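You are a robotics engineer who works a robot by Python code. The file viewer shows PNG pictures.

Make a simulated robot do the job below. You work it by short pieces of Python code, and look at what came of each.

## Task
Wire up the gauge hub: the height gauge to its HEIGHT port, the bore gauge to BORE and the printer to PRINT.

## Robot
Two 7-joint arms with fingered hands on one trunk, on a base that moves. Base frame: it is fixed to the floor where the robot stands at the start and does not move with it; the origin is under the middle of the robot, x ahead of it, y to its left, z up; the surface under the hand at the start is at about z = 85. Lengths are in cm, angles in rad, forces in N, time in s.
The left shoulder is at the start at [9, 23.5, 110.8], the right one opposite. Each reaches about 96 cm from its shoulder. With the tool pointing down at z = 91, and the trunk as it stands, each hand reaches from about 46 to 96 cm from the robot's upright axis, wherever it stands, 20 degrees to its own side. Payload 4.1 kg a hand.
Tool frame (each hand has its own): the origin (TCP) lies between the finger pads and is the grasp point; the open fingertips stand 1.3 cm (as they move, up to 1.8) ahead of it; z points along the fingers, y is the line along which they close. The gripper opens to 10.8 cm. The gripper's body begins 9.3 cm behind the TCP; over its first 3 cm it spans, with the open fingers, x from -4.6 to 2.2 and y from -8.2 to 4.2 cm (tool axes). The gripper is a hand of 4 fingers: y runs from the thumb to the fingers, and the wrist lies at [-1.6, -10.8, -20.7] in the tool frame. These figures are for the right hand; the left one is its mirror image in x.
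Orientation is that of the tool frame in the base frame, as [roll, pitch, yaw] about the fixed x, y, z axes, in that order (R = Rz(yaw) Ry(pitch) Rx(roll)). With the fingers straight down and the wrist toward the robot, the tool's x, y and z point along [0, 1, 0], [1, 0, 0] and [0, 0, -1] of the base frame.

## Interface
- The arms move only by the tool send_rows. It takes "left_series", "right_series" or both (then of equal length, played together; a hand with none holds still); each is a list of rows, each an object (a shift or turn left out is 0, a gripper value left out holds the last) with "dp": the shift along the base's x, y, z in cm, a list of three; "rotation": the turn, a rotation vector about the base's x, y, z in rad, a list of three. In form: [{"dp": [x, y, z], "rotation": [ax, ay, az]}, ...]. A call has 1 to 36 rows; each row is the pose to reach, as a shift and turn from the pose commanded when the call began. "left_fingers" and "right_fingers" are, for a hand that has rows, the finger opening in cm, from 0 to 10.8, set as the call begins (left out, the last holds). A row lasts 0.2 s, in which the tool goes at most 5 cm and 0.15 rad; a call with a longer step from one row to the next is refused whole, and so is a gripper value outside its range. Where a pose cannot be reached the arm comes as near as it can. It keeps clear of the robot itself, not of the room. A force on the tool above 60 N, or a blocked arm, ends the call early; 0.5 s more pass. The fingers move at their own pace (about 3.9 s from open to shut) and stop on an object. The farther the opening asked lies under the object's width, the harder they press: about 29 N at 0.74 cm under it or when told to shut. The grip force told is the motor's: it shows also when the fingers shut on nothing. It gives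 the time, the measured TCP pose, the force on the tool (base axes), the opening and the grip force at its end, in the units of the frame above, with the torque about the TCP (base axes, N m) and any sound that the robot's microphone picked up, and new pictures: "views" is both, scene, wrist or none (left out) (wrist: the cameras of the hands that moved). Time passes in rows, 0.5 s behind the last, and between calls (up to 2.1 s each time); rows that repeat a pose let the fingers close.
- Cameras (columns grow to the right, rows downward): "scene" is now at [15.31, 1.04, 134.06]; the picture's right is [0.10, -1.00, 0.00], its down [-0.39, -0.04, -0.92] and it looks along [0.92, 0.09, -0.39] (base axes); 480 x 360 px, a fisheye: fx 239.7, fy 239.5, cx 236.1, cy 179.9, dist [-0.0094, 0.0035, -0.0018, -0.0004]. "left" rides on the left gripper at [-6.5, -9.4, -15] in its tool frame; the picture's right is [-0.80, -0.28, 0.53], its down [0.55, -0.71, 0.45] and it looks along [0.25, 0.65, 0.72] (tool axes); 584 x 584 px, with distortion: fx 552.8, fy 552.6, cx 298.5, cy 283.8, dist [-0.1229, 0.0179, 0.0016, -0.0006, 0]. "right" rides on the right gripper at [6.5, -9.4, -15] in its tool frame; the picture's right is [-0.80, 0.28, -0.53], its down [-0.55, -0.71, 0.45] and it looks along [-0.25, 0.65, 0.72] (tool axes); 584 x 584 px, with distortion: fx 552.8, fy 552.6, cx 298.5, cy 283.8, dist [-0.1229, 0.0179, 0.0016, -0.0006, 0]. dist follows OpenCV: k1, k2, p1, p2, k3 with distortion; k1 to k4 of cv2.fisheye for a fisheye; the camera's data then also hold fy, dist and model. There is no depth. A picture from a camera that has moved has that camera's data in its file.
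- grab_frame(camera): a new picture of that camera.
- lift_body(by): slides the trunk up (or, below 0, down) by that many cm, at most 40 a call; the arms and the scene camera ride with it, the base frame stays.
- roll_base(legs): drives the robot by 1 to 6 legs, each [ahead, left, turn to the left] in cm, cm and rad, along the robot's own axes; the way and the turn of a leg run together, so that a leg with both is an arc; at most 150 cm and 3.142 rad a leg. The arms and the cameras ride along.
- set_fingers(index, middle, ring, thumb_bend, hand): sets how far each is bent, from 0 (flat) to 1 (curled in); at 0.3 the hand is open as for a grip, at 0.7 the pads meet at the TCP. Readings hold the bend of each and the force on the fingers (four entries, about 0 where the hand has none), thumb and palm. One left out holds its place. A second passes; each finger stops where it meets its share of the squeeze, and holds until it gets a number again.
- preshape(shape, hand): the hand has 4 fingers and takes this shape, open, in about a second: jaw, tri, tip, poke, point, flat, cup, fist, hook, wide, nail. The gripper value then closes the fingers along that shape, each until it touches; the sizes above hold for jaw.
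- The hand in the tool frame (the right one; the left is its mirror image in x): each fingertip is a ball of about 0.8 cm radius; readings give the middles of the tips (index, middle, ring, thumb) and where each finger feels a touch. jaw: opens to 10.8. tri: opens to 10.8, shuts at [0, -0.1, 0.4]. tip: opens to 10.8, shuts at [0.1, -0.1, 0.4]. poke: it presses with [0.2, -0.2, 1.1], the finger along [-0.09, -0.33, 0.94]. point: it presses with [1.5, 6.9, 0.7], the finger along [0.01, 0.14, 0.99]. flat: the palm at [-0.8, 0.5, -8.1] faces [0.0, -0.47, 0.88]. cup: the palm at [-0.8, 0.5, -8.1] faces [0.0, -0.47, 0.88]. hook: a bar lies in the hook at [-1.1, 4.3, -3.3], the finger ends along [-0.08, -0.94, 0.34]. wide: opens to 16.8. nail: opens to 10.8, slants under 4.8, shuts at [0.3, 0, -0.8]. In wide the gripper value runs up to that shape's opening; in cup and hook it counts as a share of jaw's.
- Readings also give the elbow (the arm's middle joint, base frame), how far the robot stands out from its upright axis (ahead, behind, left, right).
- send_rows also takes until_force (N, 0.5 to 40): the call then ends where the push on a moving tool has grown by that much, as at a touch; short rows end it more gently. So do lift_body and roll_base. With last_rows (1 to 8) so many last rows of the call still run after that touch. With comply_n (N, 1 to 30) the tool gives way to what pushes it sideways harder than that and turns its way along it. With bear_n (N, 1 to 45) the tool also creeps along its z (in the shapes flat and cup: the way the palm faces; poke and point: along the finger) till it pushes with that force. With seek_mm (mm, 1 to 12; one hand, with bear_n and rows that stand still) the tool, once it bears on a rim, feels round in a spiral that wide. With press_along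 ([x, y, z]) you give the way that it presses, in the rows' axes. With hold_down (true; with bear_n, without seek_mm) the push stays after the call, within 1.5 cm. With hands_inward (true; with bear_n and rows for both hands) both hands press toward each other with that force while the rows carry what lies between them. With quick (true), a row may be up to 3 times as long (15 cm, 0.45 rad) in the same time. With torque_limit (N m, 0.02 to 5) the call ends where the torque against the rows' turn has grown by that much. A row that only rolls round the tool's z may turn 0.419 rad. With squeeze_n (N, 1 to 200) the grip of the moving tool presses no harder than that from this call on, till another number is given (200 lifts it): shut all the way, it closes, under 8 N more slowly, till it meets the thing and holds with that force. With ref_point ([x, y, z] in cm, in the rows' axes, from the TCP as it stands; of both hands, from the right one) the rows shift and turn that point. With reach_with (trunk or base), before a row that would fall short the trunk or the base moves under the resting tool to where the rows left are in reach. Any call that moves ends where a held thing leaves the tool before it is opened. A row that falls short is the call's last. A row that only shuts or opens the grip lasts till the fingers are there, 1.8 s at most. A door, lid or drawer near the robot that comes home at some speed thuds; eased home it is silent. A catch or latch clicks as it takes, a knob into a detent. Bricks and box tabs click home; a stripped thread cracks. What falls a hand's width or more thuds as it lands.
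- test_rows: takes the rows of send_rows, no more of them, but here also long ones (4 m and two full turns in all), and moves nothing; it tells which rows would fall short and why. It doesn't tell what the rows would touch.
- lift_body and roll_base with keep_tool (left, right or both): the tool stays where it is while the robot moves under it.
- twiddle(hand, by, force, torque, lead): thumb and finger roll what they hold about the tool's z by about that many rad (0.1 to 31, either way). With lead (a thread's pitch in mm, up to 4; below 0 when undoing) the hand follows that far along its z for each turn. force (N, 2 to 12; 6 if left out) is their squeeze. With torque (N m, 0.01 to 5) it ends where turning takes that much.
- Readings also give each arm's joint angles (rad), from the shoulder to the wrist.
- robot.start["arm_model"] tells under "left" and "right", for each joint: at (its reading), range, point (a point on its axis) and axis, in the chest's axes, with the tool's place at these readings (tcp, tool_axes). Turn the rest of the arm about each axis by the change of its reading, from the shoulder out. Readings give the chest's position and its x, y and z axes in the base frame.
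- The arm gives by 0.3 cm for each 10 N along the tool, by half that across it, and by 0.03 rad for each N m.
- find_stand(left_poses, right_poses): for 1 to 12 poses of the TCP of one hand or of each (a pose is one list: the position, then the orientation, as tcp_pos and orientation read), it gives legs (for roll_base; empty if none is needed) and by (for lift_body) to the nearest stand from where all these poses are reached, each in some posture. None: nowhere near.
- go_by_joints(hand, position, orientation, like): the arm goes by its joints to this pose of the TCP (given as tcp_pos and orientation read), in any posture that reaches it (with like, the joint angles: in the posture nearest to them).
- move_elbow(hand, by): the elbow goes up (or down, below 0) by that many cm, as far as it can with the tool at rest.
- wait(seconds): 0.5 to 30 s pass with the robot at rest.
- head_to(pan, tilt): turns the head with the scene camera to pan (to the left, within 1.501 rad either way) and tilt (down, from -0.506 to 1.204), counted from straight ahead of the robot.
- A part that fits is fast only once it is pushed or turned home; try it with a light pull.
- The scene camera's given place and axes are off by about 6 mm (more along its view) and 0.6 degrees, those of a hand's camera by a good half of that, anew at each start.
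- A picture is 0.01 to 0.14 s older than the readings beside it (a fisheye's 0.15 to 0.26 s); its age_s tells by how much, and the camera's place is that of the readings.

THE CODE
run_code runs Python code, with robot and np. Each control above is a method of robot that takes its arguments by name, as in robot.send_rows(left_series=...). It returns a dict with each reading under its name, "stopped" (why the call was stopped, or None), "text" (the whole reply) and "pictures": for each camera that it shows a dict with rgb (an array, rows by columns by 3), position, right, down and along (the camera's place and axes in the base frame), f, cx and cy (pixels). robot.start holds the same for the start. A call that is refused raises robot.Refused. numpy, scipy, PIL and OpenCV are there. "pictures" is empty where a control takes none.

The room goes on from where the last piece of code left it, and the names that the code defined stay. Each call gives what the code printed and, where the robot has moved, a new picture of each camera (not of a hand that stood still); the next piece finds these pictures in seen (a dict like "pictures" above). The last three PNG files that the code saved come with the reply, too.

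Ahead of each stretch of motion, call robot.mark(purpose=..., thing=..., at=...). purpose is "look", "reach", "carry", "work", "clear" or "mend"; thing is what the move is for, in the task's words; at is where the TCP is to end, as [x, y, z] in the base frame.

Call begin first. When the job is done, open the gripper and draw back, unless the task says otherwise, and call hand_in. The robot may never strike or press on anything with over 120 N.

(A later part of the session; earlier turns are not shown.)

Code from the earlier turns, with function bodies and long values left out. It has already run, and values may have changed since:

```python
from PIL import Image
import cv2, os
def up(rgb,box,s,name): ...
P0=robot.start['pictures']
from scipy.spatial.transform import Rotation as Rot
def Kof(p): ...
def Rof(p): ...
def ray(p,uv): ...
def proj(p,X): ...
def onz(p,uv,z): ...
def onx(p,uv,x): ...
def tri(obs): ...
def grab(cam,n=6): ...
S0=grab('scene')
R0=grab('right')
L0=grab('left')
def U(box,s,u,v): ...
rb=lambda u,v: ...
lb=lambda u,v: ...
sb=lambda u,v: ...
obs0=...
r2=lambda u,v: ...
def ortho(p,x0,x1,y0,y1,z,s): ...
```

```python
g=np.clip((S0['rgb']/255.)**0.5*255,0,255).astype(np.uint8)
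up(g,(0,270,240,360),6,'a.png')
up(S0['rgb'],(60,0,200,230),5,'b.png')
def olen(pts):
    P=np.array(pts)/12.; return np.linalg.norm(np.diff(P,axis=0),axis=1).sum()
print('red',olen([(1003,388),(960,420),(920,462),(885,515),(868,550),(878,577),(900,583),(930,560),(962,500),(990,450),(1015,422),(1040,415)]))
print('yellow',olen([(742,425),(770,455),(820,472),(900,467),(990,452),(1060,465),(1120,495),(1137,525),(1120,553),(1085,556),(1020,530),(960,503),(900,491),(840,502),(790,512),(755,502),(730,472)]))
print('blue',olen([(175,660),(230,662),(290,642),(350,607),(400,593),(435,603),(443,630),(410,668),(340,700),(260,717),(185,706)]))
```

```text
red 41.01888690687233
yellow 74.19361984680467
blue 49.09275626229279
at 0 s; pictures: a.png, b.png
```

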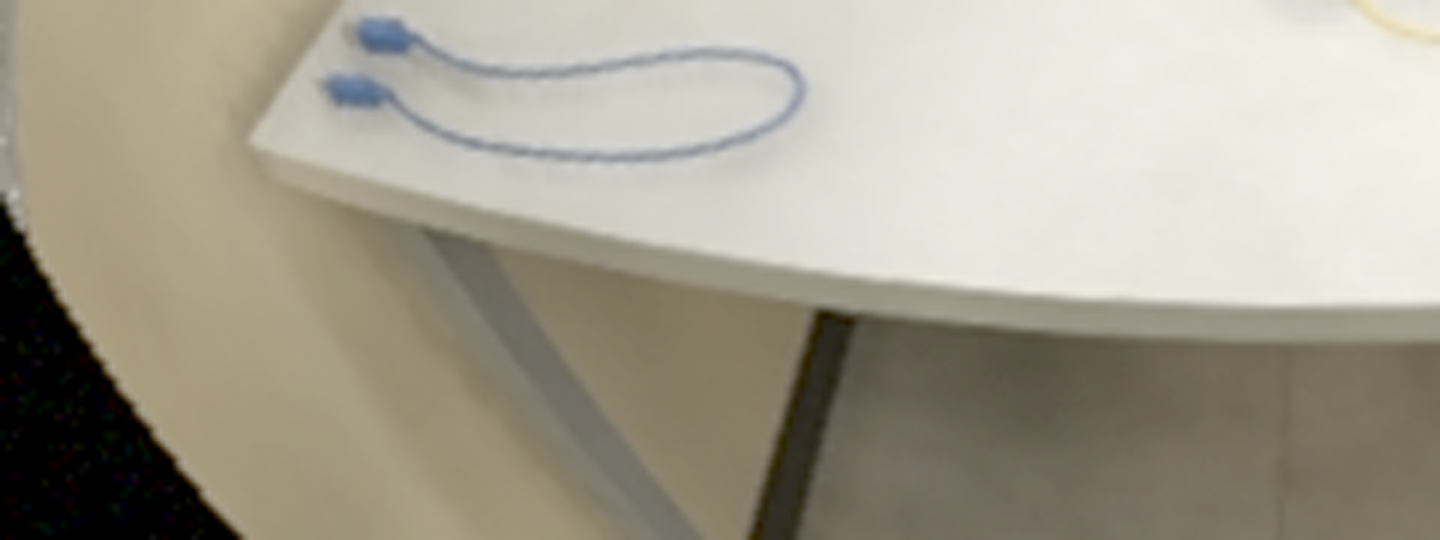

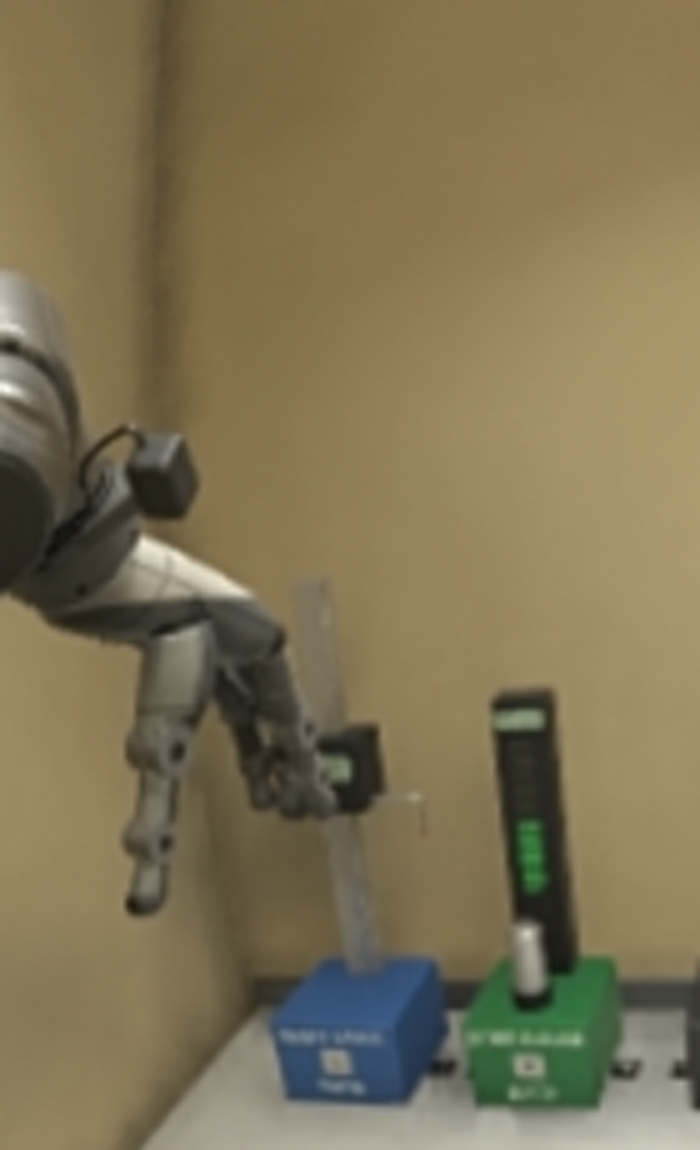

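```python
TH=0.126
RT=Rot.from_euler('z',TH).as_matrix()
T=lambda X:np.array(X)@RT     # base->table
B=lambda X:np.array(X)@RT.T
for uv in [(857,318),(797,538)]: print('skirt',T(onz(S0,U((0,270),6,*uv),0)))
for n,uv in [('corner fl',(48,735)),('corner fr',(1386,765)),('back l',(335,366)),('front mid',(720,843))]:
    print(n,T(onz(S0,sb(*uv),84.8)))
for k,o in obs0.items(): print(k,T(tri(o)[0]))
def onu(p,uv,u):
    d=T(ray(p,uv));o=T(p['position']); return o+d*(u-o[0])/d[0]
for u in (107,110,113): print('room corner',onu(S0,U((60,0),5,155,300),u),onu(S0,U((60,0),5,165,20),u))
print('bore col top',T(tri([(S0,U((60,0),5,518,719)),(L0,U((0,0),2,373,102))])[0]),'probe top',T(tri([(S0,U((60,0),5,527,927)),(L0,lb(397,545))])[0]))
print('hg col',T(onz(S0,U((60,0),5,366,975),92)),onu(S0,U((60,0),5,313,580),100))
AM=robot.start['arm_model']
def fk(h,q):
    m=AM[h]; R=np.eye(3); t=np.zeros(3); pts=[];axs=[]
    for i in range(7):
        p=np.array(m['point'][i]);a=np.array(m['axis'][i]);a=a/np.linalg.norm(a)
        pts.append(R@p+t);axs.append(R@a)
        Ri=cv2.Rodrigues(a*(q[i]-m['at'][i]))[0]
        t=R@(p-Ri@p)+t; R=R@Ri
    return R@np.array(m['tcp'])+t, R@np.array(m['tool_axes']).T, np.array(pts), np.array(axs)
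def ik(h,p,R,q0,it=80):
    m=AM[h]; lo,hi=np.array(m['range']).T; q=np.array(q0,float); mid=(lo+hi)/2; half=(hi-lo)/2
    for k in range(it):
        pp,RR,pts,axs=fk(h,q)
        e=np.r_[(p-pp)/30,cv2.Rodrigues(R@RR.T)[0].ravel()]
        J=np.r_[np.cross(axs,pp-pts).T/30,axs.T]
        Jp=J.T@np.linalg.inv(J@J.T+1e-3*np.eye(6))
        g=-((q-mid)/half)**5*0.5*(k<it-10)
        dq=Jp@e+(np.eye(7)-Jp@J)@g
        q=np.clip(q+dq*min(1,0.4/(np.abs(dq).max()+1e-9)),lo,hi)
    pp,RR,pts,axs=fk(h,q)
    err=np.linalg.norm(p-pp)+30*np.linalg.norm(cv2.Rodrigues(R@RR.T)[0])
    return q,err,np.minimum(q-lo,hi-q).min(),pts
def gripR(h,phi,t,side='index'):
    d=np.array([np.cos(phi),np.sin(phi),0]);upv=np.array([0,0,1.])
    z=np.sin(t)*d-np.cos(t)*upv; f=np.cos(t)*d+np.sin(t)*upv
    s=(1 if h=='right' else -1)*(1 if side=='index' else -1)
    x=s*f; return np.stack([x,np.cross(z,x),z],1)
def chk(h,P,R,base,q0=None):
    bx,by,bt,bz=base; Rb=Rot.from_euler('z',bt).as_matrix(); o=np.array([bx+.4,by,109.5+bz])
    q,err,mg,pts=ik(h,Rb.T@(np.array(P)-o),Rb.T@R,AM[h]['at'] if q0 is None else q0)
    return q,err,mg,(pts@Rb.T+o)
for base in [(10,5,TH,10),(12,5,TH,25)]:
  print(base)
  for h,n,P,phi in [('right','Y1',(69.6,10.6,85.7),1.43),('right','HEIGHT',(89.5,7.3,88.6),TH),('left','Y2',(65.7,11.5,85.7),1.43),('left','HG',(84,50.5,88.6),TH),('left','R1',(74.4,-14.9,85.7),-.65),('right','R1',(74.4,-14.9,85.7),-.65),('left','BG',(86,34.4,88.6),TH),('right','BG',(86,34.4,88.6),TH),('left','BORE',(88,19,88.6),TH),('right','BORE',(88,19,88.6),TH),('right','B1',(49.6,57.4,85.7),1.6),('right','PRINT',(90.4,1.5,88.6),TH),('right','PRN',(92.6,-15.8,88.6),TH)]:
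    q,err,mg,pts=chk(h,P,gripR(h,phi,0.3),base); print(h,n,q,round(err,2),round(mg,2),'elbow',T(pts[3]).round(0),'wrist',T(pts[5]).round(0))
```

```text
skirt [97.877 57.054  0.   ]
skirt [69.426 57.061  0.   ]
corner fl [47.879 55.243 84.8  ]
corner fr [ 47.955 -39.176  84.8  ]
back l [107.699  54.496  84.8  ]
front mid [47.794  4.327 84.8  ]
AUX [91.791  1.936 88.674]
HEIGHT [91.755 -3.923 88.703]
PRINT [92.706 -9.792 87.992]
PRN [ 92.844 -27.686  87.862]
BORE [91.459  7.88  89.075]
BG [91.485 23.309 88.965]
HG [91.741 39.609 88.703]
hubBL [92.156 10.942 84.688]
room corner [107.     56.354 149.829] [107.     56.072 175.582]
room corner [110.     58.227 150.345] [110.     57.936 176.941]
room corner [113.     60.101 150.861] [113.   59.8 178.3]
bore col top [ 98.542  23.163 113.82 ] probe top [94.76  23.108 98.803]
hg col [100.279  39.768  92.   ] [100.     39.318 124.948]
(10, 5, 0.126, 10)
right Y1 [ 1.512  0.676 -1.683  1.84  -2.399  1.124 -0.975] 0.0 0.46 elbow [ 56. -31. 123.] wrist [ 58.  -3. 105.]
right HEIGHT [ 1.58   0.172 -1.78   0.512 -1.817  1.503 -0.767] 0.0 0.48 elbow [ 57. -12. 119.] wrist [ 82.   7. 108.]
left Y2 [ 1.931 -0.251 -2.566  0.862  2.862 -1.604  3.002] 24.68 0.0 elbow [ 50.   3. 124.] wrist [ 75. -10. 106.]
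left HG [ 0.921 -0.     0.343  0.97  -0.796 -1.532  1.573] 0.0 0.4 elbow [50. 23. 98.] wrist [ 82.  29. 108.]
left R1 [ 1.347 -0.288 -1.429  0.968  0.634 -1.658  2.455] 0.0 0.11 elbow [ 49.   6. 108.] wrist [ 59. -26. 105.]
right R1 [ 1.555  0.697 -1.947  1.261 -1.5    1.644  0.116] 0.0 0.36 elbow [ 56. -32. 124.] wrist [ 74. -11. 105.]
left BG [ 0.982 -0.16   0.157  0.866 -0.797 -1.662  1.823] 0.0 0.24 elbow [ 50.  16. 100.] wrist [ 82.  12. 108.]
right BG [ 1.389 -0.31  -0.382  0.435 -2.862  1.873 -0.79 ] 30.64 0.0 elbow [ 50.   1. 112.] wrist [ 71.  28. 110.]
left BORE [ 1.209 -0.178 -0.432  0.508 -0.189 -1.745  2.265] 0.0 0.22 elbow [ 52.  12. 107.] wrist [ 82.  -3. 108.]
right BORE [ 1.551 -0.199 -0.637  0.035 -2.862  1.559 -0.943] 7.13 0.0 elbow [ 52.  -0. 118.] wrist [ 79.  18. 108.]
right B1 [ 1.784 -0.401 -1.577  0.521 -2.023  1.085 -1.264] 21.01 0.0 elbow [ 46.   8. 120.] wrist [ 55.  38. 109.]
right PRINT [ 1.578  0.326 -1.806  0.687 -1.819  1.467 -0.731] 0.0 0.54 elbow [ 58. -18. 121.] wrist [ 82.   1. 108.]
right PRN [ 1.515  0.679 -1.787  0.919 -1.912  1.35  -0.801] 0.0 0.66 elbow [ 56. -31. 122.] wrist [ 82. -16. 108.]
(12, 5, 0.126, 25)
right Y1 [ 1.308  0.501 -1.818  1.663 -2.671  1.059 -0.807] 0.0 0.19 elbow [ 58. -28. 127.] wrist [ 58.  -3. 105.]
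right HEIGHT [ 1.314 -0.14  -1.604  0.035 -2.083  1.277 -0.914] 6.26 0.0 elbow [ 54.  -4. 122.] wrist [ 80.   9. 108.]
left Y2 [ 1.227 -0.401  1.612  0.91  -1.681 -1.769  3.002] 37.75 0.0 elbow [ 51.   9. 119.] wrist [ 81.  22. 112.]
left HG [ 0.743  0.074  0.07   0.803 -0.604 -1.355  1.862] 0.0 0.48 elbow [ 49.  27. 108.] wrist [ 82.  29. 108.]
left R1 [ 1.119 -0.401 -1.676  0.53   0.584 -1.344  2.481] 9.84 0.0 elbow [ 46.   5. 116.] wrist [ 63. -22. 104.]
right R1 [ 1.273  0.551 -1.872  1.053 -1.68   1.549  0.135] 0.0 0.46 elbow [ 57. -30. 127.] wrist [ 74. -11. 105.]
left BG [ 0.826 -0.075 -0.172  0.691 -0.544 -1.492  2.119] 0.0 0.33 elbow [ 49.  20. 110.] wrist [ 82.  12. 108.]
right BG [ 1.166 -0.336 -0.426  0.435 -2.862  1.752 -0.674] 36.23 0.0 elbow [ 50.  -0. 120.] wrist [ 70.  26. 113.]
left BORE [ 1.312 -0.133 -2.053  0.402  1.394 -1.347  2.68 ] 0.3 0.27 elbow [ 54.  12. 121.] wrist [ 82.  -3. 108.]
right BORE [ 1.172 -0.135 -0.757  0.435 -2.862  1.622 -0.751] 13.69 0.0 elbow [ 54.  -6. 120.] wrist [ 76.  16. 109.]
right B1 [ 1.397 -0.401 -1.731  0.661 -2.38   1.12  -1.059] 25.14 0.0 elbow [ 48.   4. 123.] wrist [ 53.  32. 105.]
right PRINT [ 1.334  0.139 -1.775  0.406 -1.962  1.316 -0.73 ] 0.0 0.37 elbow [ 58. -14. 125.] wrist [ 82.   1. 108.]
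right PRN [ 1.298  0.52  -1.799  0.725 -2.005  1.195 -0.726] 0.0 0.69 elbow [ 58. -28. 127.] wrist [ 82. -16. 108.]
at 0 s; pictures: none, as the robot has not moved
```

```python
def rollR(R,phi,a):
    d=np.array([np.cos(phi),np.sin(phi),0]); return Rot.from_rotvec(d*a).as_matrix()@R
for base in [(16,0,0,0),(17,0,0,10)]:
  print(base)
  for h,n,P,phi,side,t,ro in [('right','Y1',(69.6,10.6,85.7),1.43,'index',.5,0),('right','HEIGHT',(89.5,7.3,88.6),TH,'index',.5,0),('right','HEIGHT',(89.5,7.3,88.6),TH,'index',.5,.4),
     ('left','Y2',(65.7,11.5,85.7),1.43,'ring',.6,0),('left','HG',(84,50.5,88.6),TH,'ring',.6,.5),('left','R1',(74.4,-14.9,85.7),-.65,'index',.5,0),('right','R1',(74.4,-14.9,85.7),-.65,'index',.5,0),('left','BG',(86,34.4,88.6),TH,'index',.5,0),('right','BORE',(88,19,88.6),TH,'index',.5,.5),('left','B1',(49.6,57.4,85.7),1.6,'ring',.6,0)]:
    q,err,mg,pts=chk(h,P,rollR(gripR(h,phi,t,side),phi,ro),base); print(h,n,q,round(err,2),round(mg,2),'elbow',T(pts[3]).round(0),'wrist',T(pts[5]).round(0))
```

```text
(16, 0, 0, 0)
right Y1 [ 1.707  0.554 -1.607  1.966 -2.348  1.13  -0.767] 0.0 0.51 elbow [ 59. -36. 119.] wrist [ 57.  -6. 103.]
right HEIGHT [ 1.85   0.083 -1.844  0.806 -1.731  1.545 -0.454] 0.0 0.46 elbow [ 59. -17. 118.] wrist [ 78.   7. 106.]
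right HEIGHT [ 1.779  0.32  -1.696  1.036 -1.674  1.317 -0.33 ] 0.0 0.69 elbow [ 60. -26. 119.] wrist [ 78.  -1. 109.]
left Y2 [ 1.862  0.622 -2.036  2.448  0.943 -1.66   1.951] 0.0 0.07 elbow [ 64.  21. 124.] wrist [ 53.  -4. 104.]
left HG [ 0.845  1.409 -0.826  1.767  1.422 -1.041 -1.205] 0.0 0.75 elbow [ 47.  53. 110.] wrist [ 79.  40. 110.]
left R1 [ 0.69  -0.359 -0.768  1.539 -0.552 -1.968  1.845] 0.0 0.04 elbow [45.  0. 83.] wrist [ 56. -24. 103.]
right R1 [ 1.866  0.478 -2.049  1.45  -1.353  1.681  0.39 ] 0.0 0.33 elbow [ 58. -32. 123.] wrist [ 71.  -8. 103.]
left BG [ 0.819 -0.189  0.379  1.544 -1.015 -1.677  1.44 ] 0.0 0.21 elbow [53.  7. 85.] wrist [ 78.  13. 106.]
right BORE [ 1.788  0.067 -1.633  0.742 -1.617  1.309 -0.357] 0.0 0.47 elbow [ 59. -17. 116.] wrist [ 78.   9. 109.]
left B1 [-0.615  1.005  0.372  2.513  0.343 -1.428  0.305] 4.12 0.0 elbow [15. 54. 94.] wrist [ 45.  43. 103.]
(17, 0, 0, 10)
right Y1 [ 1.542  0.452 -1.697  1.92  -2.575  1.146 -0.67 ] 0.0 0.29 elbow [ 61. -34. 121.] wrist [ 57.  -6. 103.]
right HEIGHT [ 1.686  0.003 -1.848  0.75  -1.853  1.493 -0.377] 0.0 0.4 elbow [ 60. -17. 121.] wrist [ 78.   7. 106.]
right HEIGHT [ 1.636  0.252 -1.721  1.016 -1.799  1.241 -0.246] 0.0 0.65 elbow [ 61. -26. 122.] wrist [ 78.  -1. 109.]
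left Y2 [ 1.589  0.527 -2.091  2.336  0.727 -1.76   1.989] 0.0 0.18 elbow [ 67.  21. 123.] wrist [ 53.  -4. 104.]
left HG [ 0.646  1.307 -0.785  1.744  1.254 -0.935 -1.196] 0.0 0.77 elbow [ 48.  53. 114.] wrist [ 79.  40. 110.]
left R1 [ 0.528 -0.297 -0.888  1.462 -0.56  -1.804  1.988] 0.0 0.1 elbow [43.  3. 89.] wrist [ 56. -24. 103.]
right R1 [ 1.669  0.401 -2.029  1.378 -1.482  1.64   0.469] 0.0 0.37 elbow [ 61. -32. 125.] wrist [ 71.  -8. 103.]
left BG [ 0.598 -0.127  0.198  1.516 -0.878 -1.622  1.648] 0.0 0.27 elbow [49. 11. 89.] wrist [ 78.  13. 106.]
right BORE [ 1.639 -0.002 -1.656  0.713 -1.74   1.223 -0.293] 0.0 0.4 elbow [ 60. -17. 120.] wrist [ 78.   9. 109.]
left B1 [-0.572  0.697  0.204  2.425  0.086 -1.27   0.104] 0.0 0.09 elbow [12. 46. 95.] wrist [ 45.  41. 104.]
at 0 s; pictures: none, as the robot has not moved
```

```python
LOG=[]
ST=dict(robot.start)
def upd(r,show=True,h=None):
    global ST
    ST.update({k:v for k,v in r.items() if k!='pictures'}); LOG.append({k:v for k,v in r.items() if k!='pictures'})
    return r
PICS={'S0':S0,'R0':R0,'L0':L0}
for p in PICS.values(): p['st']=dict(ST)
robot.mark(purpose='reach',thing='yellow lead (height gauge), first plug',at=[69.6,10.6,86.0])
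r=upd(robot.roll_base(legs=[[17,0,0]])); print(r['text'])
r=upd(robot.lift_body(by=10))
r=upd(robot.head_to(pan=0.15,tilt=0.85)); print(r['text'])
```

```text
time_s: 2.0
left_tcp_pos: [75.03, 33.96, 117.43]
left_orientation: [-3.139, 0.001, 1.571]
left_contact_force: [0.1, 0.0, 0.3]
left_moment: [0.03, 0.02, -0.02]
left_grip_width: 10.79
left_grasp_force: 0.2
left_shape: jaw
left_bend: [0.3, 0.3, 0.3, 0.3]
left_finger forces: [0.0, 0.1, 0.0, 0.1, 0.0, 0.0]
left_fingertips: [[-0.91, 6.12, 0.44], [1.01, 6.21, 0.42], [2.75, 6.15, -0.01], [0.72, -6.1, 0.13]]
left_joint angles: [1.154, 1.157, -0.222, 2.049, 1.328, -1.995, 0.888]
left_elbow: [50.57, 53.11, 112.1]
right_tcp_pos: [68.51, -10.06, 110.53]
right_orientation: [-3.137, 0.002, 1.573]
right_contact_force: [0.2, 0.0, 1.0]
right_moment: [-0.04, 0.0, 0.0]
right_grip_width: 10.79
right_grasp_force: 0.0
right_shape: jaw
right_bend: [0.3, 0.3, 0.3, 0.3]
right_finger forces: [0.0, 0.0, 0.0, 0.1, 0.0, 0.0]
right_fingertips: [[0.83, 6.14, 0.38], [-0.95, 6.22, 0.34], [-2.86, 6.19, -0.01], [-0.68, -6.06, 0.24]]
right_joint angles: [1.637, 0.998, -0.852, 1.995, -1.772, 1.799, -1.861]
right_elbow: [56.39, -43.74, 122.78]
trunk travel left (down, up): [-60.3, 33.7]
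robot x, y, heading: [16.73, -0.02, -0.005]
stands out: [66.7, 28.9, 61.5, 51.2]
chest position: [17.13, 0.13, 109.52]
chest axes: [[1.0, 0.0013, -0.005], [-0.0013, 1.0, -0.0007], [0.005, 0.0007, 1.0]]
head pan, tilt: [0.098, 0.396]
time_s: 5.1
left_tcp_pos: [75.01, 34.01, 127.43]
left_orientation: [-3.141, 0.001, 1.571]
left_contact_force: [0.0, 0.6, 0.6]
left_moment: [0.02, -0.02, 0.04]
left_grip_width: 10.79
left_grasp_force: 0.0
left_shape: jaw
left_bend: [0.3, 0.3, 0.3, 0.3]
left_finger forces: [0.0, 0.1, 0.0, 0.0, 0.0, 0.0]
left_fingertips: [[-0.91, 6.12, 0.44], [1.01, 6.21, 0.42], [2.75, 6.15, -0.01], [0.72, -6.1, 0.13]]
left_joint angles: [1.15, 1.157, -0.218, 2.051, 1.326, -1.997, 0.888]
left_elbow: [50.25, 53.15, 122.11]
right_tcp_pos: [68.39, -10.1, 120.64]
right_orientation: [-3.139, 0.002, 1.573]
right_contact_force: [0.0, -0.6, 0.5]
right_moment: [-0.04, -0.01, 0.0]
right_grip_width: 10.79
right_grasp_force: 0.1
right_shape: jaw
right_bend: [0.3, 0.3, 0.3, 0.3]
right_finger forces: [0.1, 0.0, 0.0, 0.1, 0.0, 0.0]
right_fingertips: [[0.83, 6.14, 0.38], [-0.95, 6.22, 0.34], [-2.86, 6.19, -0.01], [-0.68, -6.06, 0.24]]
right_joint angles: [1.637, 0.997, -0.85, 1.995, -1.773, 1.799, -1.861]
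right_elbow: [56.29, -43.73, 132.3]
trunk travel left (down, up): [-70.3, 23.7]
robot x, y, heading: [16.72, -0.02, -0.005]
stands out: [66.6, 28.9, 61.6, 51.2]
chest position: [17.12, 0.1, 119.71]
chest axes: [[1.0, 0.0014, -0.0041], [-0.0014, 1.0, -0.0007], [0.0041, 0.0007, 1.0]]
head pan, tilt: [0.15, 0.85]
at 5 s; pictures: scene, right, left
```

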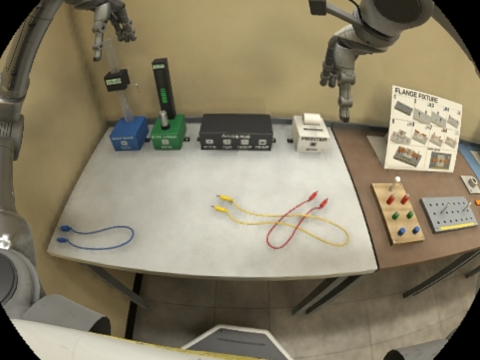

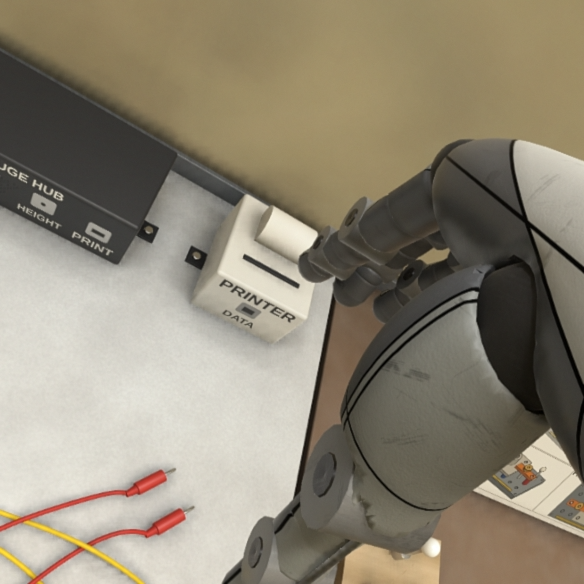

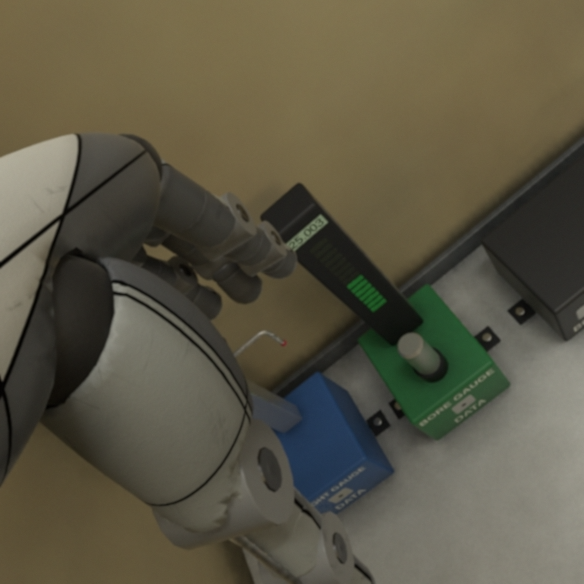

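```python
from scipy.spatial.transform import Slerp
from scipy.interpolate import PchipInterpolator
def snap(name,cam,n=5):
    p=grab(cam,n); p['st']=dict(ST); p['cam']=cam; PICS[name]=p; return p
S0['cam']='scene';R0['cam']='right';L0['cam']='left'
S1=snap('S1','scene');R1=snap('R1','right');L1=snap('L1','left')
def pose(h,st=None):
    st=ST if st is None else st
    return np.array(st[h+'_tcp_pos'],float),Rot.from_euler('xyz',st[h+'_orientation']).as_matrix()
def path(h,wps,v=3.5,w=0.12,nmin=3,n=None,start=None):
    p0,R0_=pose(h) if start is None else start
    Ps=[np.zeros(3)];Vs=[np.zeros(3)];Rs=[R0_]
    for p,R in wps:
        R=Rs[-1] if R is None else R
        Ps.append(np.array(p,float)-p0);Vs.append(Rot.from_matrix(R@R0_.T).as_rotvec());Rs.append(R)
    Ps=np.array(Ps);Vs=np.array(Vs)
    seg=np.maximum(np.maximum(np.linalg.norm(np.diff(Ps,axis=0),axis=1)/v,np.linalg.norm(np.diff(Vs,axis=0),axis=1)/w),1e-3)
    s=np.r_[0,np.cumsum(seg)]; f=PchipInterpolator(s,np.c_[Ps,Vs])
    N=max(nmin,int(np.ceil(s[-1]))) if n is None else n
    while True:
        k=(np.arange(N)+.5)/N; sp=np.minimum(1,np.minimum(k,1-k)/0.2+0.15); x=np.r_[0,np.cumsum(sp)]/sp.sum()
        Y=f(np.clip(x*s[-1],0,s[-1])); d=np.diff(Y,axis=0)
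        if n is not None or (np.linalg.norm(d[:,:3],axis=1).max()<=min(4.9,v*1.25) and np.linalg.norm(d[:,3:],axis=1).max()<=min(.148,w*1.25)): break
        N+=1
    return [{'dp':y[:3].round(4).tolist(),'rotation':y[3:].round(5).tolist()} for y in Y[1:]]
def brief(r,h):
    p,R=pose(h,r)
    print('t',r['time_s'],'stopped:',r['stopped'],'| pos',p,'T',T(p).round(2),'F',r[h+'_contact_force'],'M',r[h+'_moment'],'w',r[h+'_grip_width'],'gf',r[h+'_grasp_force'])
    print('  ff',r[h+'_finger forces'],'bend',r[h+'_bend'],'tips',r[h+'_fingertips'],'\n  q',r[h+'_joint angles'],'elbowT',T(r[h+'_elbow']).round(1))
    for k in r:
        if k not in robot.start: print('  ',k,':',r[k])
def send(h,rows,fingers=None,**kw):
    if fingers is not None: kw[h+'_fingers']=fingers
    r=upd(robot.send_rows(**{h+'_series':rows},**kw)); brief(r,h); return r
def test(h,rows):
    r=robot.test_rows(**{h+'_series':rows}); print(len(rows),'rows:',r['text']); return r
for n in ('R0','R1','L0','L1'):
    p=PICS[n];t,R=pose(p['cam'],p['st']);print(n,R.T@(p['position']-t),Rot.from_matrix(R.T@Rof(p)).as_rotvec())
Rg=gripR('right',1.42,0.5); Pg=np.array([69.6,10.6,85.8])
rows=path('right',[(Pg-Rg[:,2]*9,Rg)]); r=test('right',rows); print({k:v for k,v in r.items() if k!='text'})
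```

```text
R0 [  6.493  -9.291 -15.048] [-0.598  0.841  2.464]
R1 [  6.411  -9.395 -14.959] [-0.596  0.84   2.469]
L0 [ -6.697  -9.424 -15.224] [-0.598 -0.84  -2.469]
L1 [ -6.593  -9.39  -15.138] [-0.598 -0.84  -2.468]
10 rows: every row is in reach
right fingertips at the last pose, as now bent (base frame): [[75.0, 6.3, 93.8], [74.8, 4.7, 92.9], [74.6, 2.9, 92.4], [62.7, 6.7, 93.2]]
{'stopped': None, 'every row is in reach': '', 'right fingertips at the last pose, as now bent (base frame)': [[75.0, 6.3, 93.8], [74.8, 4.7, 92.9], [74.6, 2.9, 92.4], [62.7, 6.7, 93.2]], 'pictures': {}}
at 5 s; pictures: scene
```

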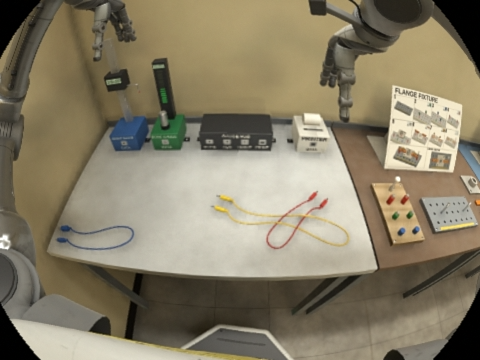

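```python
r=upd(robot.preshape(shape='tip',hand='right')); brief(r,'right')
r=send('right',path('right',[(Pg-Rg[:,2]*7,Rg)],v=3),fingers=3.4)
```

```text
t 6.0 stopped: None | pos [ 68.37 -10.1  120.66] T [ 66.56 -18.61 120.66] F [0.2, 0.0, -0.5] M [0.0, 0.0, -0.02] w 10.36 gf 0.0
  ff [0.0, 0.0, 0.0, 0.0, 0.0, 0.0] bend [0.31, 0.9, 0.93, 0.31] tips [[0.06, 6.02, 0.45], [-0.99, -0.4, -4.6], [-2.8, -0.77, -5.64], [-0.68, -6.06, 0.24]] 
  q [1.637, 0.997, -0.85, 1.997, -1.773, 1.801, -1.861] elbowT [ 50.3 -50.5 132.3]
t 9.6 stopped: None | pos [68.93  7.25 91.91] T [69.29 -1.47 91.91] F [0.5, -0.5, -0.5] M [0.02, -0.01, -0.02] w 3.61 gf 0.1
  ff [0.0, 0.1, 0.0, 0.1, 0.1, 0.0] bend [0.57, 0.93, 0.95, 0.56] tips [[0.02, 2.38, 0.4], [-0.97, -0.41, -5.15], [-2.74, -0.84, -5.98], [-0.22, -2.66, 0.31]] 
  q [1.192, 0.604, -1.182, 2.089, -2.56, 1.422, -1.136] elbowT [ 56.1 -42.9 111.4]
   right joints allow a turn about the tool's z of : [5.411, -3.316]
at 10 s; pictures: scene, right
```

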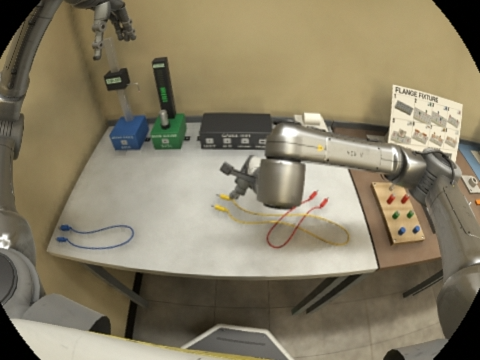

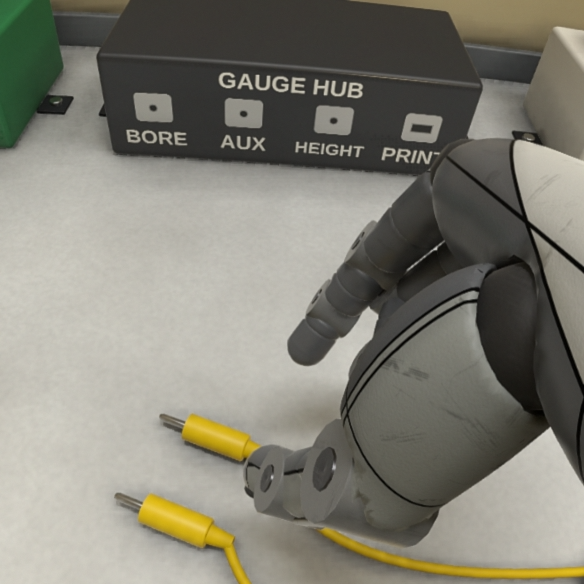

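```python
R2=snap('R2','right');S2=snap('S2','scene')
up(R2['rgb'],(100,395,300,565),7,'a.png')
up(R2['rgb'],(20,0,560,190),3,'b.png')
def gray(p): return p['rgb'].astype(float).mean(2)
def dark(p,uv,rad):
    g=gray(p); c=np.array(uv,float)
    for i in range(8):
        k=int(rad+3); x0,y0=int(round(c[0]))-k,int(round(c[1]))-k
        yy,xx=np.mgrid[y0:y0+2*k+1,x0:x0+2*k+1]; s=g[np.clip(yy,0,g.shape[0]-1),np.clip(xx,0,g.shape[1]-1)]
        d=np.hypot(xx-c[0],yy-c[1]); m=d<=rad
        hi=np.percentile(s[m],90); lo=s[m].min(); wgt=np.clip((hi-s)/(hi-lo)-0.3,0,0.45)*m
        c=np.array([(wgt*xx).sum(),(wgt*yy).sum()])/wgt.sum()
    return c
OBS=[]
def addo(pn,f,uv,rad=None,sig=0.4):
    c=np.array(uv,float) if rad is None else dark(PICS[pn],uv,rad)
    OBS[:]=[o for o in OBS if (o[0],o[1])!=(pn,f)]; OBS.append((pn,f,c,sig)); 
    if rad is not None: print(pn,f,c,(c-uv).round(1))
addo('R0','AUX',rb(427,85),5);addo('R0','HEIGHT',rb(630,208),5);addo('R0','PRINT',rb(824,329),7);addo('R0','PRN',rb(1354,666),7)
addo('L0','AUX',lb(1267,295),5);addo('L0','HEIGHT',lb(1441,149),5);addo('L0','BORE',lb(1093,440),5);addo('L0','BG',lb(637,822),5);addo('L0','HG',lb(186,1199),4.5)
addo('R1','HEIGHT',(43,204),4.5);addo('R1','PRINT',(98.5,232),6);addo('R1','PRN',(248.5,309.5),6)
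addo('L1','BG',(464,405),4);addo('L1','HG',(340,497),4)
addo('R2','BORE',(153,107),7);addo('R2','AUX',(244,113),7);addo('R2','HEIGHT',(333,120),7);addo('R2','PRINT',(421.5,128),12.5)
def sheet(items,k=20,s=7,name='c.png',cols=6):
    ims=[]
    for pn,f,c,_ in items:
        M=np.array([[s,0,(k-c[0])*s],[0,s,(k-c[1])*s]],float)
        im=cv2.warpAffine(PICS[pn]['rgb'],M,(2*k*s,2*k*s),flags=cv2.INTER_CUBIC)
        cv2.drawMarker(im,(k*s,k*s),(255,0,0),cv2.MARKER_CROSS,10,1);cv2.putText(im,pn+' '+f,(3,14),0,0.5,(0,255,255));ims.append(im)
    while len(ims)%cols: ims.append(ims[0]*0)
    Image.fromarray(np.vstack([np.hstack(ims[i:i+cols]) for i in range(0,len(ims),cols)])).save(name)
sheet(OBS)
```

```text
R0 AUX [106.31   20.943] [-0.1  0.1]
R0 HEIGHT [156.829  51.772] [-0.3  0.1]
R0 PRINT [205.624  81.959] [-0.   0.1]
R0 PRN [338.22  166.234] [0.1 0.1]
L0 AUX [516.519 113.328] [ 0.1 -0. ]
L0 HEIGHT [559.784  76.948] [-0.1  0.1]
L0 BORE [472.94 149.82] [0.1 0.2]
L0 BG [358.78  245.299] [-0.1  0.2]
L0 HG [246.234 339.536] [0.1 0.2]
R1 HEIGHT [ 42.684 203.947] [-0.3 -0.1]
R1 PRINT [ 97.789 232.951] [-0.7  1. ]
R1 PRN [247.551 310.49 ] [-0.9  1. ]
L1 BG [468.156 408.075] [4.2 3.1]
L1 HG [342.243 501.354] [2.2 4.4]
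R2 BORE [152.72  107.575] [-0.3  0.6]
R2 AUX [243.131 113.438] [-0.9  0.4]
R2 HEIGHT [333.2   120.374] [0.2 0.4]
R2 PRINT [421.089 128.236] [-0.4  0.2]
at 10 s; pictures: a.png, b.png, c.png
```

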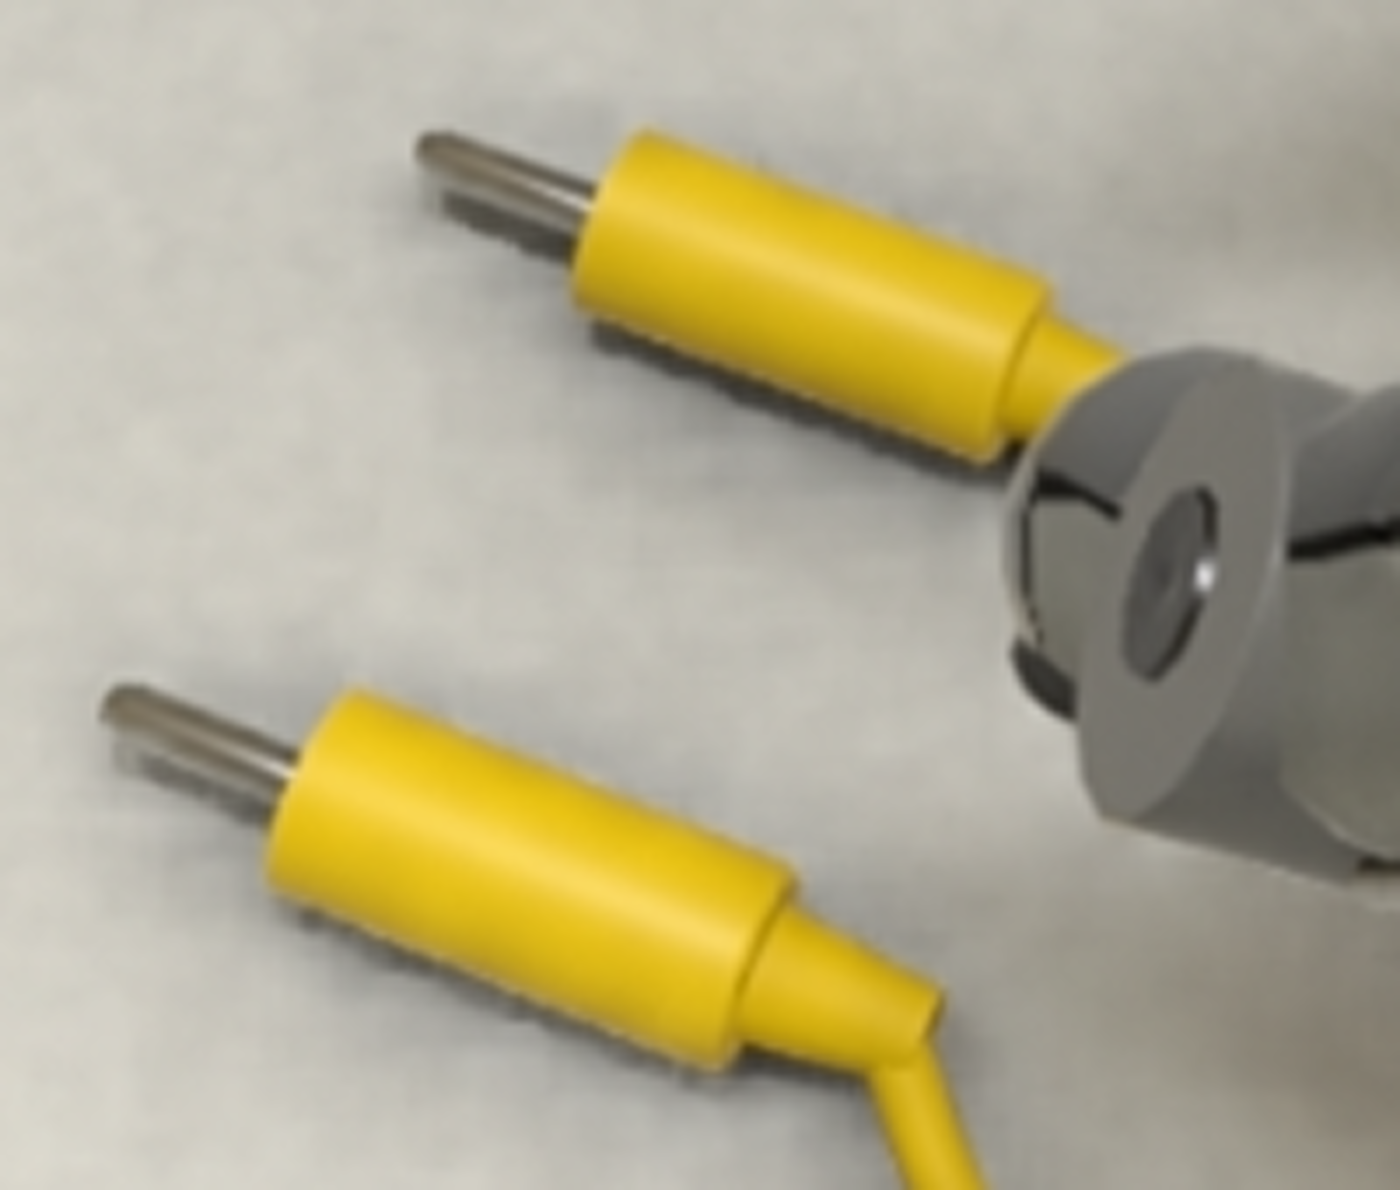

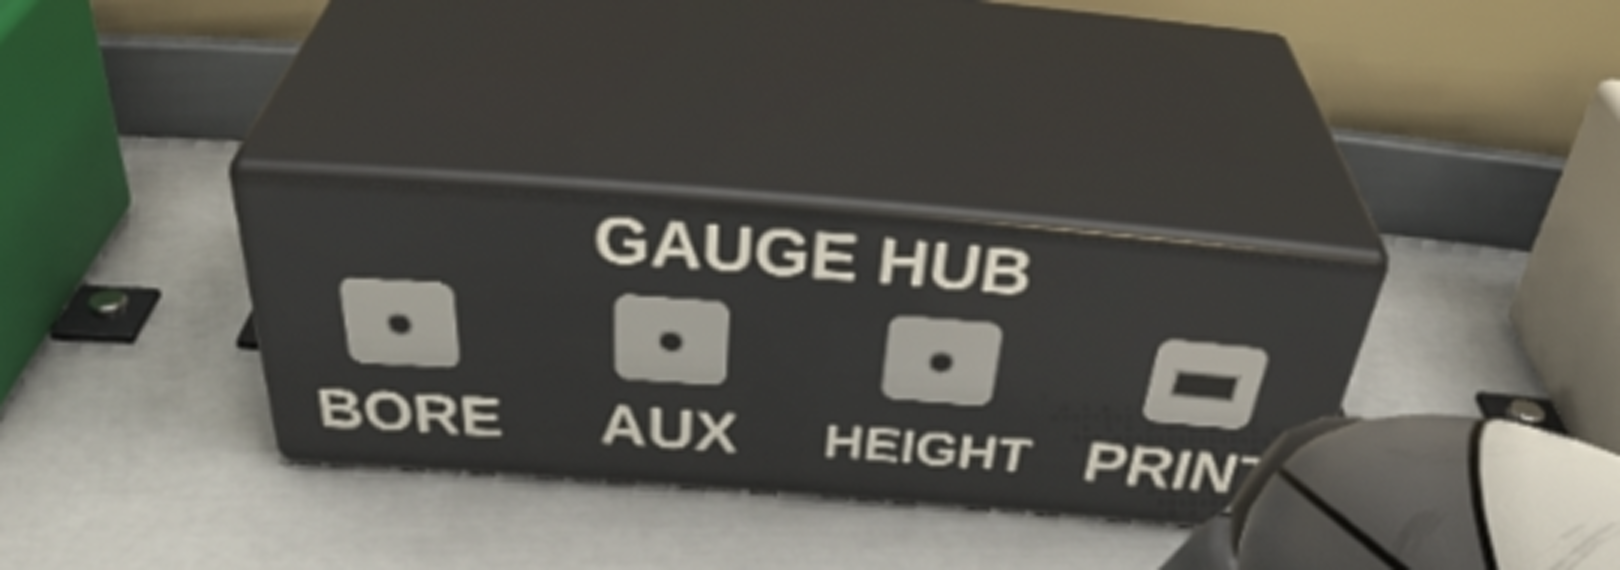

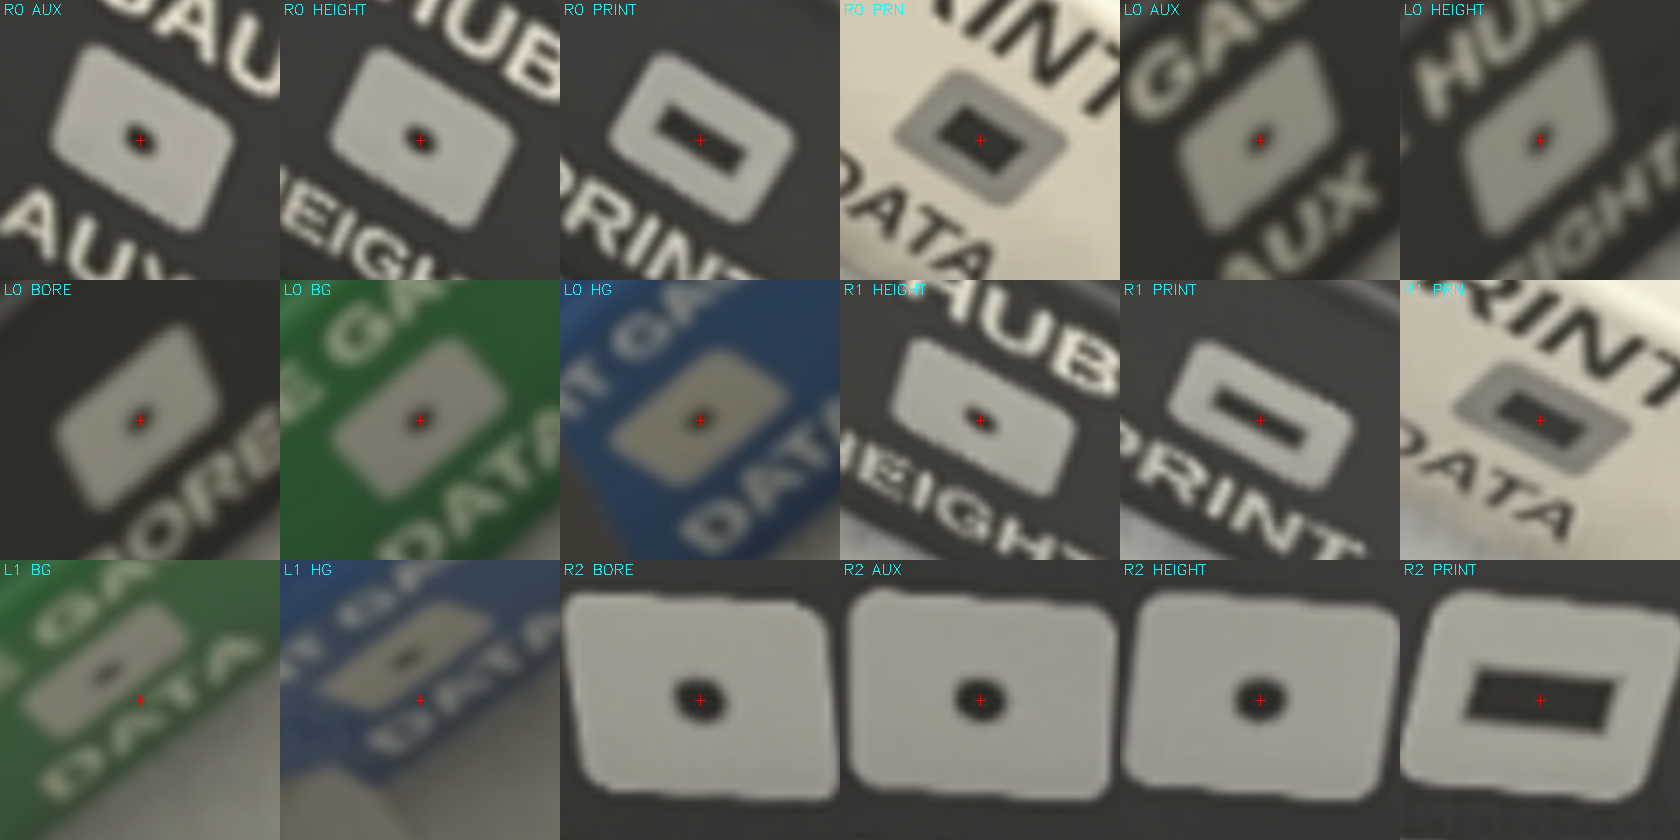

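```python
addo('L1','BG',(463.44,404.2));addo('L1','HG',(340.24,495.2))
for k,o in obs0.items():
    if k!='hubBL': addo('S0',k,o[-1][1],sig=0.5)
ra=lambda u,v:U((100,395),7,u,v); rc=lambda u,v:U((30,270),5,u,v)
def colc(p,uv,rad,col):
    f=p['rgb'].astype(float); r,g,b=f[...,0],f[...,1],f[...,2]
    s={'y':(r+g)/2-b,'r':r-(g+b)/2,'b':b-r}[col]/(f.max(2)+20)
    return s
addo('R2','Y1c',ra(814,295),sig=1);addo('R2','Y2c',ra(533,880),sig=1)
addo('S0','Y1c',sb(768,588.5),sig=.7);addo('S0','Y2c',sb(749,622.5),sig=.7)
addo('R0','r1tip',rc(1269,116),sig=.7);addo('R0','r2tip',rc(1362,289),sig=.7)
addo('R0','scP',rb(1138,496),sig=.7);addo('R0','scHR',rb(966,388),sig=.7)
addo('R2','scP',U((20,0),3,1526,411),sig=1);addo('R2','scB',U((20,0),3,107,301),sig=1)
addo('L0','scB',lb(761,624),sig=1);addo('L0','scHL',lb(881,519),sig=1)
up(R1['rgb'],(100,200,240,540),5,'a.png')
up(S1['rgb'],(100,120,340,220),7,'b.png')
up(L1['rgb'],(350,280,584,450),5,'c.png')
```

```text
at 10 s; pictures: a.png, b.png, c.png
```

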